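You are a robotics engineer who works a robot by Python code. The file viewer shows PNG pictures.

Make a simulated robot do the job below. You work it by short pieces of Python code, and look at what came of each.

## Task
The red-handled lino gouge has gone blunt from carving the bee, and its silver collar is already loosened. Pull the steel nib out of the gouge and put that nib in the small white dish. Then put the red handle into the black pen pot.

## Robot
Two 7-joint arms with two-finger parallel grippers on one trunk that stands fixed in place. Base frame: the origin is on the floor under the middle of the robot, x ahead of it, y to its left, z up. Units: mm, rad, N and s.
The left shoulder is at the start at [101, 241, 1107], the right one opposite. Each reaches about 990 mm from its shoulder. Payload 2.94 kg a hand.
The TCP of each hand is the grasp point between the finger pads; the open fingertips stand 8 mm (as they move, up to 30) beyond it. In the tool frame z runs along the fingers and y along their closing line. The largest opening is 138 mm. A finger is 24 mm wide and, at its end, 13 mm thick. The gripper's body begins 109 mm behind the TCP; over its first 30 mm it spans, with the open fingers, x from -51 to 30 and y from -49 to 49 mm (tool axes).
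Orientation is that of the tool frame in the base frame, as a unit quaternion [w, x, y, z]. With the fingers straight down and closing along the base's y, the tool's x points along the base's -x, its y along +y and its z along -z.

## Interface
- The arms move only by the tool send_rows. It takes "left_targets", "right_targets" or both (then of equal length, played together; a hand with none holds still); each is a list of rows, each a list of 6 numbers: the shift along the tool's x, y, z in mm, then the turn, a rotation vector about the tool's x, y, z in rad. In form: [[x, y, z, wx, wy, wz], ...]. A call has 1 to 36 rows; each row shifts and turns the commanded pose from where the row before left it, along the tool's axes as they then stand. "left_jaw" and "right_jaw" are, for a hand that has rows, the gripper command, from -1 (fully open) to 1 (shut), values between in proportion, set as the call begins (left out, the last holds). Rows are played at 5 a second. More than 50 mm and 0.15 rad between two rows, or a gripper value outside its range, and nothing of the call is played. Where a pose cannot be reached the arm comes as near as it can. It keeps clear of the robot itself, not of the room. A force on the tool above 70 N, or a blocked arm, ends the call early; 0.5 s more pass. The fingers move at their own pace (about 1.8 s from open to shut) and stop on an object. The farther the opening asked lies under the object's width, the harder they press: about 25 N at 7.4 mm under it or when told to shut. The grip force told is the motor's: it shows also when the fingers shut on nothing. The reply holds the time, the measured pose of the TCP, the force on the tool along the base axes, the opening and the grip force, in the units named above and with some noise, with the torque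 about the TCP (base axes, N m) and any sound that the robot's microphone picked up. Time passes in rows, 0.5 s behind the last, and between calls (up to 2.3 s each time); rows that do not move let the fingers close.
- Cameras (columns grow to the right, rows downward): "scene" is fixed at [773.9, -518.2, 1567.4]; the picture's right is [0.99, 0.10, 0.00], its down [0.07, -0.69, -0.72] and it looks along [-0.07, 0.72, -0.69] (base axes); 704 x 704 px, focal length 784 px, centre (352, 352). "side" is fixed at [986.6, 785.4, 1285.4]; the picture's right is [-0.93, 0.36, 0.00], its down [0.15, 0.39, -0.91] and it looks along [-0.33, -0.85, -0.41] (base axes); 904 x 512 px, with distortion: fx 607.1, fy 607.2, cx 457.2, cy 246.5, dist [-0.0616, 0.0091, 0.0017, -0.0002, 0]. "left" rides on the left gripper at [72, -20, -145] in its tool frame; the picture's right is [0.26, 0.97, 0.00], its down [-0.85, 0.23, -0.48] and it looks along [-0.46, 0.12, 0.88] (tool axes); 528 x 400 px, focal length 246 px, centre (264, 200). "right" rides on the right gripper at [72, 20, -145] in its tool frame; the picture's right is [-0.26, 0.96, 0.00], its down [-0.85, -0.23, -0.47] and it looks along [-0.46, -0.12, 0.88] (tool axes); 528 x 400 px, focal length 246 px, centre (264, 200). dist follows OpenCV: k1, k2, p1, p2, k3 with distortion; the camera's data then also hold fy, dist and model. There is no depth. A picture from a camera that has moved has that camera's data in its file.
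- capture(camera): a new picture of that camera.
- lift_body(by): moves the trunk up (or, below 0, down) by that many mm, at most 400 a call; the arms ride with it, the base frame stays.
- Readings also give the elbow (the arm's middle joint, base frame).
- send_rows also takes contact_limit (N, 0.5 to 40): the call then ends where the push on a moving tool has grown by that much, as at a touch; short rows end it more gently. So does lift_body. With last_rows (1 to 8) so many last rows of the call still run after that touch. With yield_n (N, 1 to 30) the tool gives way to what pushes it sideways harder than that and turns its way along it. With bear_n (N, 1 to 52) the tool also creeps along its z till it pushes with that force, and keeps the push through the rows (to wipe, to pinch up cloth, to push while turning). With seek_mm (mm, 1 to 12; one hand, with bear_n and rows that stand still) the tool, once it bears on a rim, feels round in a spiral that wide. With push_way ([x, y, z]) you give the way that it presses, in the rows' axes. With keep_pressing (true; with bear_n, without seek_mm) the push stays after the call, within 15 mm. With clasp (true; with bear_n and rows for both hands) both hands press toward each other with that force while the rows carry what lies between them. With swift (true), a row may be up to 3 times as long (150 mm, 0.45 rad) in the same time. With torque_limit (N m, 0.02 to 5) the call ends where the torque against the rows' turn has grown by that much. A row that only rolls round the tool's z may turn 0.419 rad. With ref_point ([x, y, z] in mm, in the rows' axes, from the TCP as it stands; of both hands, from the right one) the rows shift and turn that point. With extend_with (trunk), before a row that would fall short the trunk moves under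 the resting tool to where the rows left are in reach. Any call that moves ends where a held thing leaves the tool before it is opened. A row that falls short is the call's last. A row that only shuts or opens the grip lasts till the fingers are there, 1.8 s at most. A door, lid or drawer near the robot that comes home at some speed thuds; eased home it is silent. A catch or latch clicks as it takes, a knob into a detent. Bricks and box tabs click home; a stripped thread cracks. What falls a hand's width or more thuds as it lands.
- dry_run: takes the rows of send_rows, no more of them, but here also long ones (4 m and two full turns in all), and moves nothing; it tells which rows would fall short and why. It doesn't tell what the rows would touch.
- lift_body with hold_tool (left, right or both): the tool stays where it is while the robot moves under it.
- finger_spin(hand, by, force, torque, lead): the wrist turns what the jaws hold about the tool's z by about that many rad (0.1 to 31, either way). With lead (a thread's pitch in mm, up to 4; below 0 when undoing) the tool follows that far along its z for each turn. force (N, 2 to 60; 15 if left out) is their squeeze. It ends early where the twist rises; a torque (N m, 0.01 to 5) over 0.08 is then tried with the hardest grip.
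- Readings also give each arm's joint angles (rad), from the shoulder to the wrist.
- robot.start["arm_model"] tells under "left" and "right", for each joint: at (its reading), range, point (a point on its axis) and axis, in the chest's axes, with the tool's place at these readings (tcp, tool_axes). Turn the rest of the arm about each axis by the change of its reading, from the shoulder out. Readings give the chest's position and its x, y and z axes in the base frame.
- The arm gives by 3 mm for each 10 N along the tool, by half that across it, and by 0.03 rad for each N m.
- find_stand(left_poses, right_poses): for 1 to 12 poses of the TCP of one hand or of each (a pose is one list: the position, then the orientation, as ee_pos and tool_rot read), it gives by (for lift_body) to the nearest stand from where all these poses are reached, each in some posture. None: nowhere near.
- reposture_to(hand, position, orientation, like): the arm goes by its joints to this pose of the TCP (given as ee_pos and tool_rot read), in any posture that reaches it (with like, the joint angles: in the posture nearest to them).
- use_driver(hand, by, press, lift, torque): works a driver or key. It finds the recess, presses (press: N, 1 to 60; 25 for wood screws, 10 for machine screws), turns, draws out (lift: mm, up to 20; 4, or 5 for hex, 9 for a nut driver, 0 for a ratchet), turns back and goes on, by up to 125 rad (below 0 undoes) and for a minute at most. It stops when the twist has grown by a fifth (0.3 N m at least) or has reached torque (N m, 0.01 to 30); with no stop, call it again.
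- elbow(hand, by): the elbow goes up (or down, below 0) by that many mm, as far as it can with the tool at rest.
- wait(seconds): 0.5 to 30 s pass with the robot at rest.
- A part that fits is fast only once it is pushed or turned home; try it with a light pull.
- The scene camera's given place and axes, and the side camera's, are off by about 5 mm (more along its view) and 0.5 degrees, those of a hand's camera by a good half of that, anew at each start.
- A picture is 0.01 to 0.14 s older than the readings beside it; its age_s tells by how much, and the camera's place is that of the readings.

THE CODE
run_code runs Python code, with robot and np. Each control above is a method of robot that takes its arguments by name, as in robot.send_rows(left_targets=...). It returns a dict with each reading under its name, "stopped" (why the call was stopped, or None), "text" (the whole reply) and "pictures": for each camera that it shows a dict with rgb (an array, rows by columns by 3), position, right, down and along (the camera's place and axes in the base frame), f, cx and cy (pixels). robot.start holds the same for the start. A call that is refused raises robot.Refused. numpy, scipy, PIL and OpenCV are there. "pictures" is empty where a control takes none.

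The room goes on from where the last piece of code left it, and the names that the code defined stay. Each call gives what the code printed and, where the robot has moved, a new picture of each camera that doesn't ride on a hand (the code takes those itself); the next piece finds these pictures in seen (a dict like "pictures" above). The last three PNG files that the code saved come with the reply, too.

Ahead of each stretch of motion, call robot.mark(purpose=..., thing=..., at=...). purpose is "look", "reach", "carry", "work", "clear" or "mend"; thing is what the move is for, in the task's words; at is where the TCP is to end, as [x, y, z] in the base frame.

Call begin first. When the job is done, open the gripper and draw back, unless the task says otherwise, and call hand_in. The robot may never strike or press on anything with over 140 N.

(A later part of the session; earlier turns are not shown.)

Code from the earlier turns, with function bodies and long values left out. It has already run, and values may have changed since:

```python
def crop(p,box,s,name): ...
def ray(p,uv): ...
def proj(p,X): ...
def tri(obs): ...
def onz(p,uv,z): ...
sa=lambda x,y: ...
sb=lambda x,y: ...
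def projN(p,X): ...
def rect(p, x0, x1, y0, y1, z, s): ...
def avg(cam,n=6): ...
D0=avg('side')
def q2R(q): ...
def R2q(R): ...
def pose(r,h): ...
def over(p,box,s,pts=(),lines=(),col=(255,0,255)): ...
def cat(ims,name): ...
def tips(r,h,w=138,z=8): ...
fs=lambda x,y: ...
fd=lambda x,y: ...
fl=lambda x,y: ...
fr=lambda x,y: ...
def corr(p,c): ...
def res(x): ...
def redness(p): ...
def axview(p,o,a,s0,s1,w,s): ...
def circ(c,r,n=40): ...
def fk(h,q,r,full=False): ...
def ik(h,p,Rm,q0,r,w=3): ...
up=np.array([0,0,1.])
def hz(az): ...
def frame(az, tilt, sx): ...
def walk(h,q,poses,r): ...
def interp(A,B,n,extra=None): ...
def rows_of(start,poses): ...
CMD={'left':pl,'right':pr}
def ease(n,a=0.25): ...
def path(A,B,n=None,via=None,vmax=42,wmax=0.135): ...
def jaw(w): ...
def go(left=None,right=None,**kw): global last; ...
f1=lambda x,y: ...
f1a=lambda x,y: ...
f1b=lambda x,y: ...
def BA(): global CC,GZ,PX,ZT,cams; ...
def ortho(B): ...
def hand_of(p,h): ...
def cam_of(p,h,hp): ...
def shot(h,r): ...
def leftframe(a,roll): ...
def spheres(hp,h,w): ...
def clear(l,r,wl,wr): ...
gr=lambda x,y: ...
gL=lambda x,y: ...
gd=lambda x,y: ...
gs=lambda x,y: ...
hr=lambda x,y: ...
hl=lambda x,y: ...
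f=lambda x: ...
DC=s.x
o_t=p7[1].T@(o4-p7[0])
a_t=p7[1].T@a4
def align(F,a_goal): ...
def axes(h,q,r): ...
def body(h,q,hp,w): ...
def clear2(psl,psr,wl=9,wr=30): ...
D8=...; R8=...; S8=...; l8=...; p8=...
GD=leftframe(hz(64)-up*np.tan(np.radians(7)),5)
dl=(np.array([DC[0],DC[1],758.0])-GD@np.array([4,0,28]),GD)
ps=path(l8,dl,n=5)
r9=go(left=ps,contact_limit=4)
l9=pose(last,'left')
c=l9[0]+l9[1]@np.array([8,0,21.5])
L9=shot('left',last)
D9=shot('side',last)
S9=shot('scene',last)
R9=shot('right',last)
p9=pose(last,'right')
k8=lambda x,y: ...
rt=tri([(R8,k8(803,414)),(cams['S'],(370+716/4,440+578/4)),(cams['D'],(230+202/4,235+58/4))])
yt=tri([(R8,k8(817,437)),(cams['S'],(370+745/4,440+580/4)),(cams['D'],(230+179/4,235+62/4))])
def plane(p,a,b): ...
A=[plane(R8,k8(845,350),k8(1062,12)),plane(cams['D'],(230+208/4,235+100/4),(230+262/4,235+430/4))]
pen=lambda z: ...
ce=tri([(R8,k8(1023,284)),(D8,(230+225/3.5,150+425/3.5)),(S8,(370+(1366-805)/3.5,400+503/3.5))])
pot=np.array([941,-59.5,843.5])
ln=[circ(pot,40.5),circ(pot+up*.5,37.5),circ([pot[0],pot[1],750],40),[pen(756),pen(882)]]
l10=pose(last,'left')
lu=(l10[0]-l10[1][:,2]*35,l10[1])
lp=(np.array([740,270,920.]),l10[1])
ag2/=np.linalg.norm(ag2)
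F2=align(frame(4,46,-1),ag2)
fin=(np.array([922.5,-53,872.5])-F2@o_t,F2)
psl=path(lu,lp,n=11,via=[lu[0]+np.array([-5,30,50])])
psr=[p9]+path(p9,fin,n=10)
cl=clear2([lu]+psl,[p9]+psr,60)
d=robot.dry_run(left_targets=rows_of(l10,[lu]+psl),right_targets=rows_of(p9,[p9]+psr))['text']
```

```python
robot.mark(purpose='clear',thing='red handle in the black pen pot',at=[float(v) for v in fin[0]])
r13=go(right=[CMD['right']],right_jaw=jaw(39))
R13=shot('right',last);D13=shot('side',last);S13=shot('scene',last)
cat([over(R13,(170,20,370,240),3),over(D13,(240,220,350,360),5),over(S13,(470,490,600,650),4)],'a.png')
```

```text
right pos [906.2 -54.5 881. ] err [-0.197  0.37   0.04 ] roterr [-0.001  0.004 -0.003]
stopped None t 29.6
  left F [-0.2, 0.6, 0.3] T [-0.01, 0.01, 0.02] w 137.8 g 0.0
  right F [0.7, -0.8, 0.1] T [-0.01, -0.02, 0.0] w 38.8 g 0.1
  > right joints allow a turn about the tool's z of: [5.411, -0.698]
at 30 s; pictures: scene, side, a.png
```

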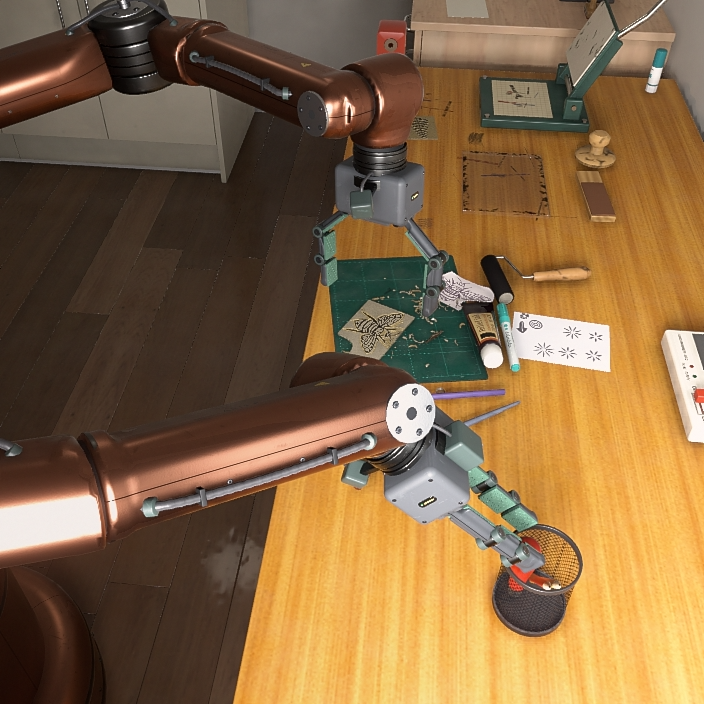

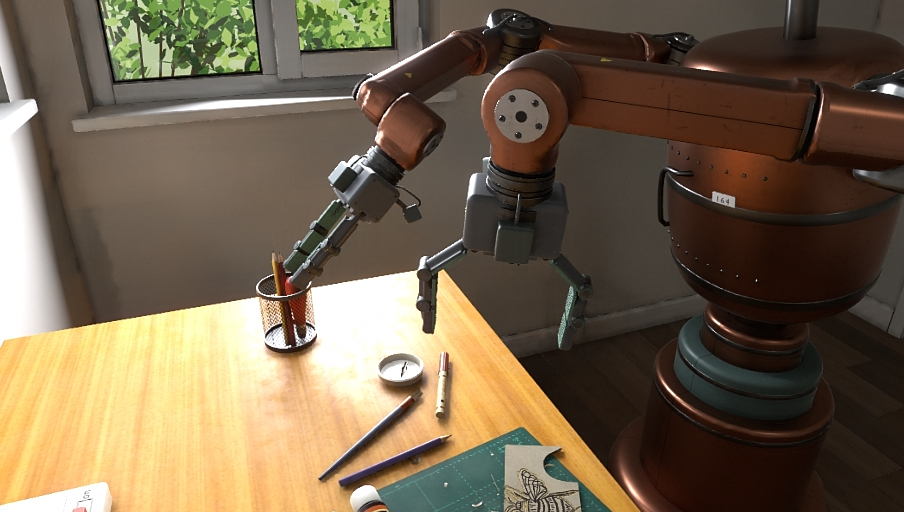

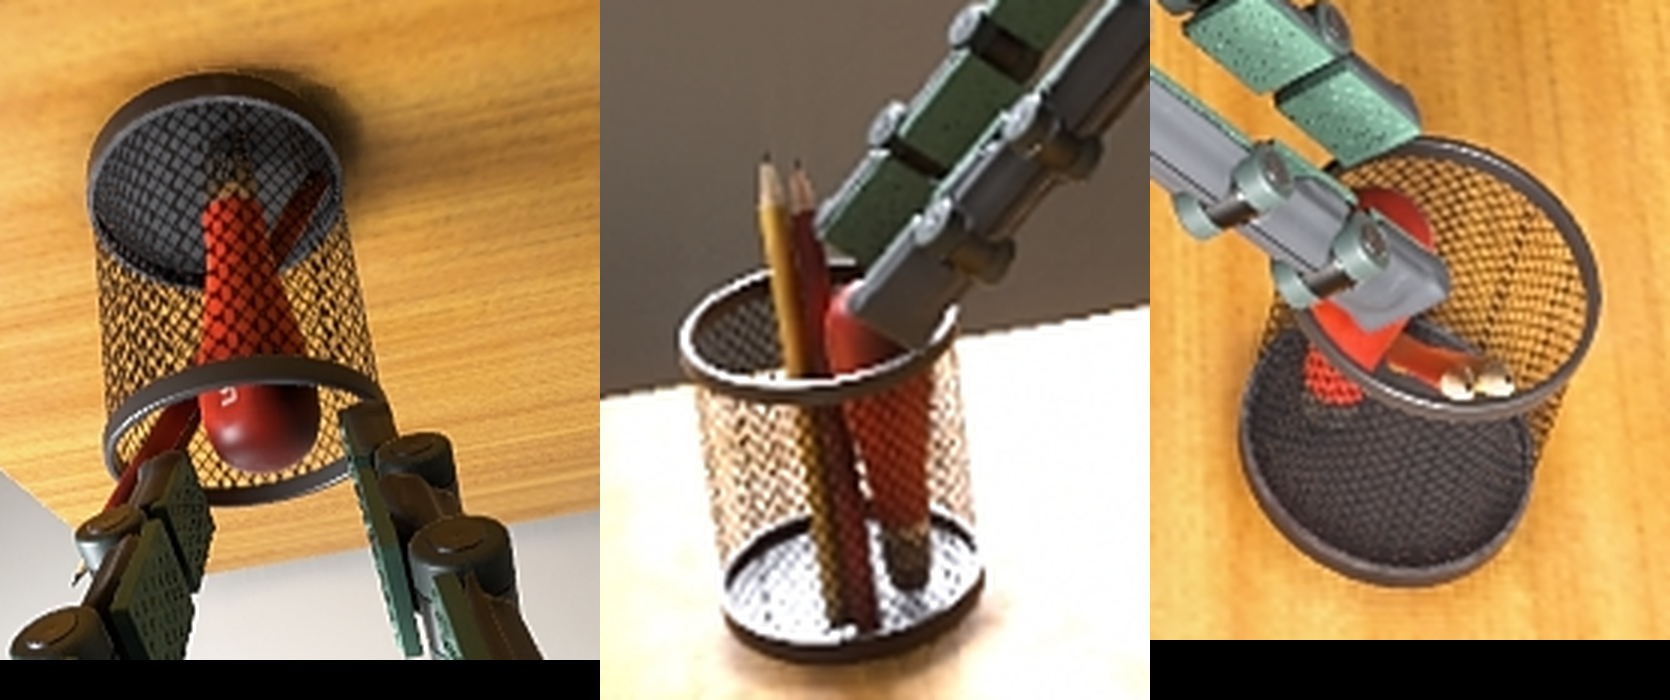

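```python
p13=pose(last,'right'); CMD['right']=p13
b1=(p13[0]-p13[1][:,2]*45,p13[1]); b2=(np.array([770,-110,970.]),p13[1])
ps1=path(p13,b1,n=3); ps2=path(b1,b2,n=7,via=[b1[0]-p13[1][:,2]*55])
d=robot.dry_run(right_targets=rows_of(p13,ps1+ps2))['text']; print(d)
if d.startswith('every row'):
    robot.mark(purpose='clear',thing='red handle in the black pen pot',at=[float(v) for v in b2[0]])
    r14=go(right=ps1)
    if r14['stopped'] is None: r15=go(right=ps2,right_jaw=-1)
R15=shot('right',last);L15=shot('left',last);D15=shot('side',last);S15=shot('scene',last)
cat([over(D0,(240,230,600,512),2.2),over(D15,(240,230,600,512),2.2)],'a.png')
cat([over(R15,(0,0,528,400),1.5),over(L15,(0,0,528,400),1.5)],'b.png')
cat([over(D15,(240,230,440,400),4),over(S15,(470,490,600,650),4)],'c.png')
```

```text
every row is in reach
right pos [875.9 -55.6 913.3] err [ 0.847 -0.508 -0.173] roterr [-0.001 -0.004  0.002]
stopped None t 30.7
  left F [-1.2, 0.3, 0.2] T [0.0, -0.01, 0.01] w 137.8 g 0.1
  right F [0.6, -0.1, 0.4] T [0.02, 0.0, -0.01] w 38.8 g 0.1
  > right joints allow a turn about the tool's z of: [5.411, -0.698]
right pos [ 770.3 -111.   970.6] err [ 0.3 -1.   0.6] roterr [ 0.003 -0.004  0.003]
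stopped None t 32.5
  left F [0.3, 0.1, 0.0] T [-0.05, 0.02, 0.04] w 137.8 g 0.0
  right F [0.2, -0.4, 0.4] T [0.0, 0.01, 0.01] w 138.2 g 0.2
  > right joints allow a turn about the tool's z of: [5.76, -1.047]
at 33 s; pictures: scene, side, a.png, b.png, c.png
```

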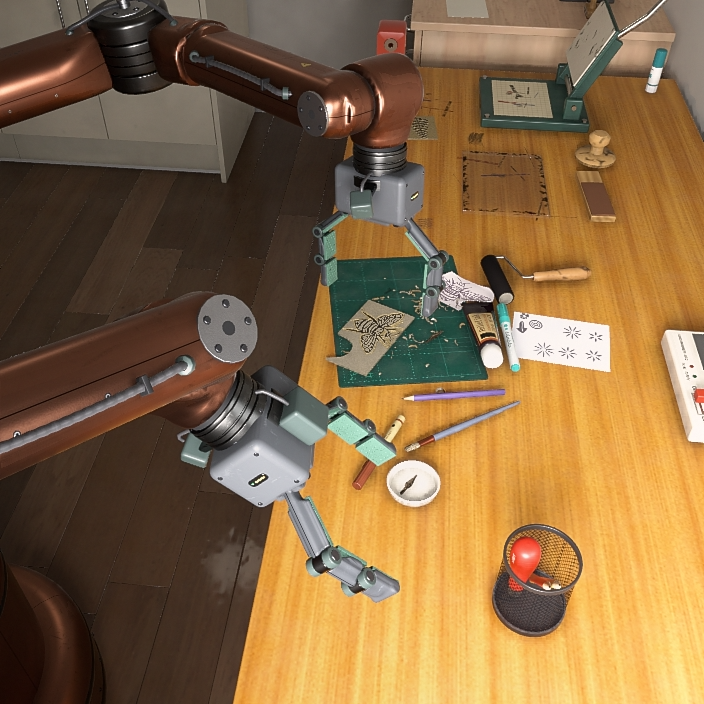

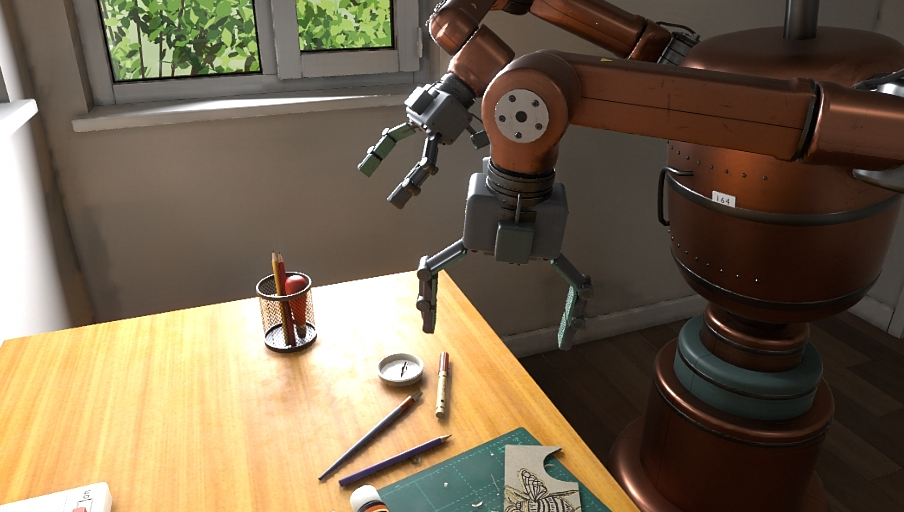

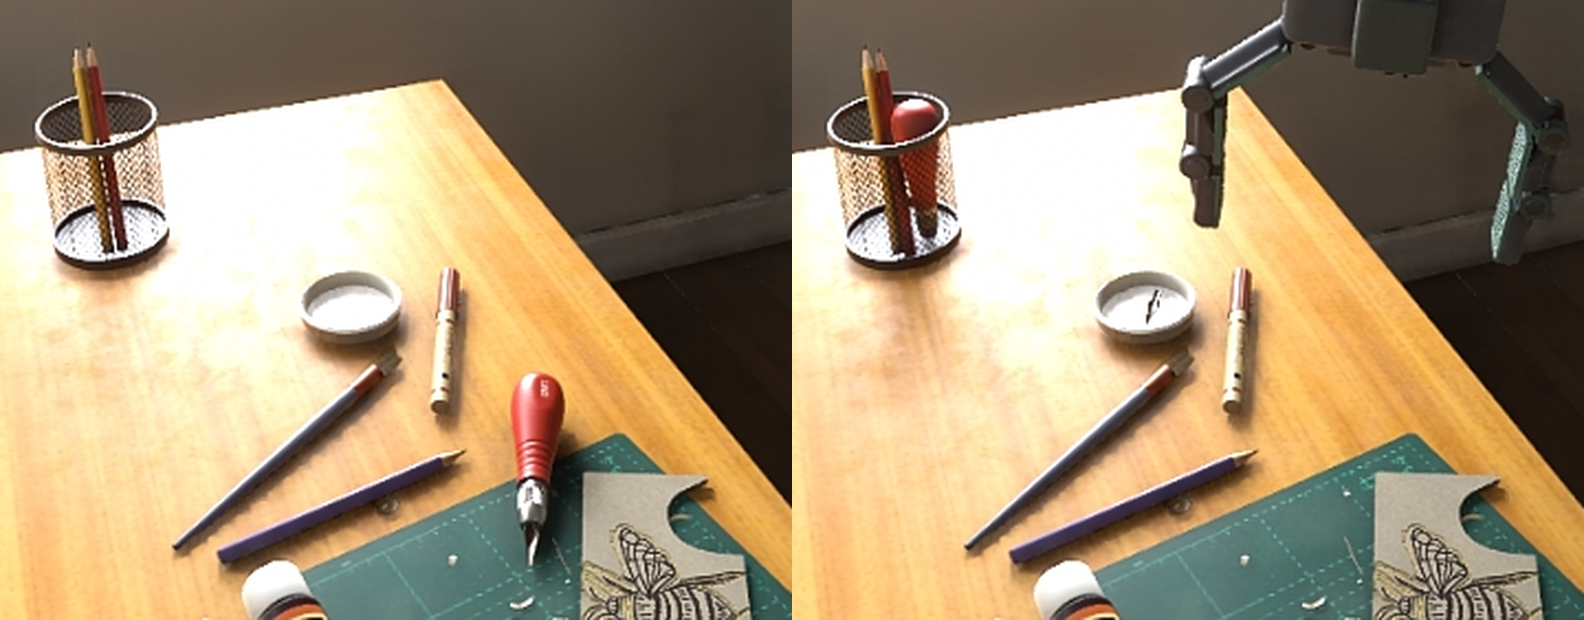

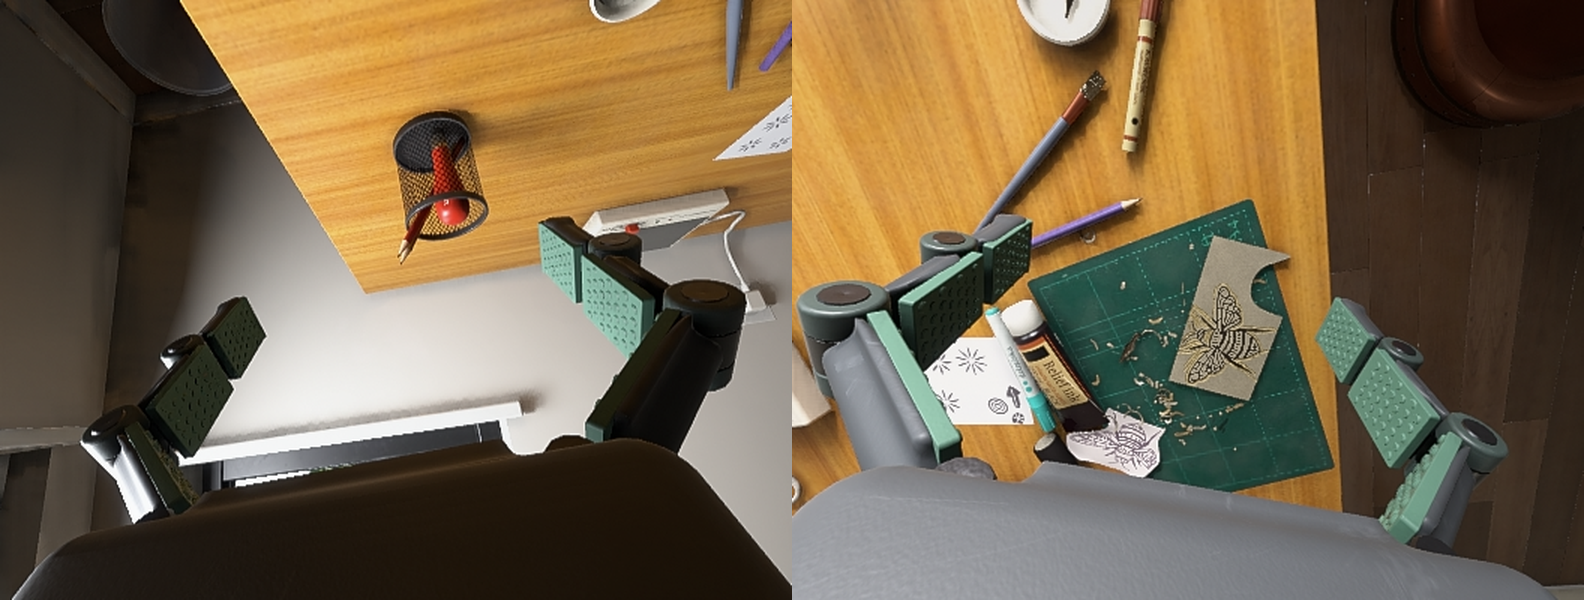

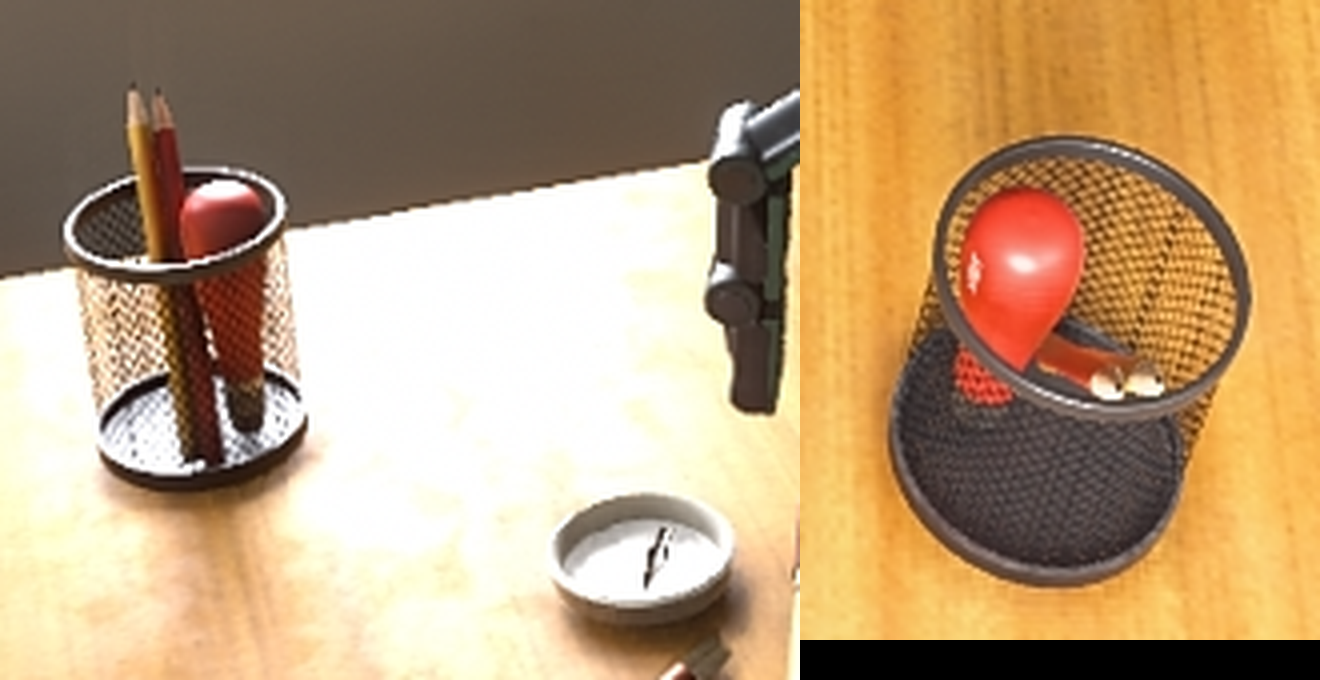

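Request:
hand_in()

```text
Handed in.
```

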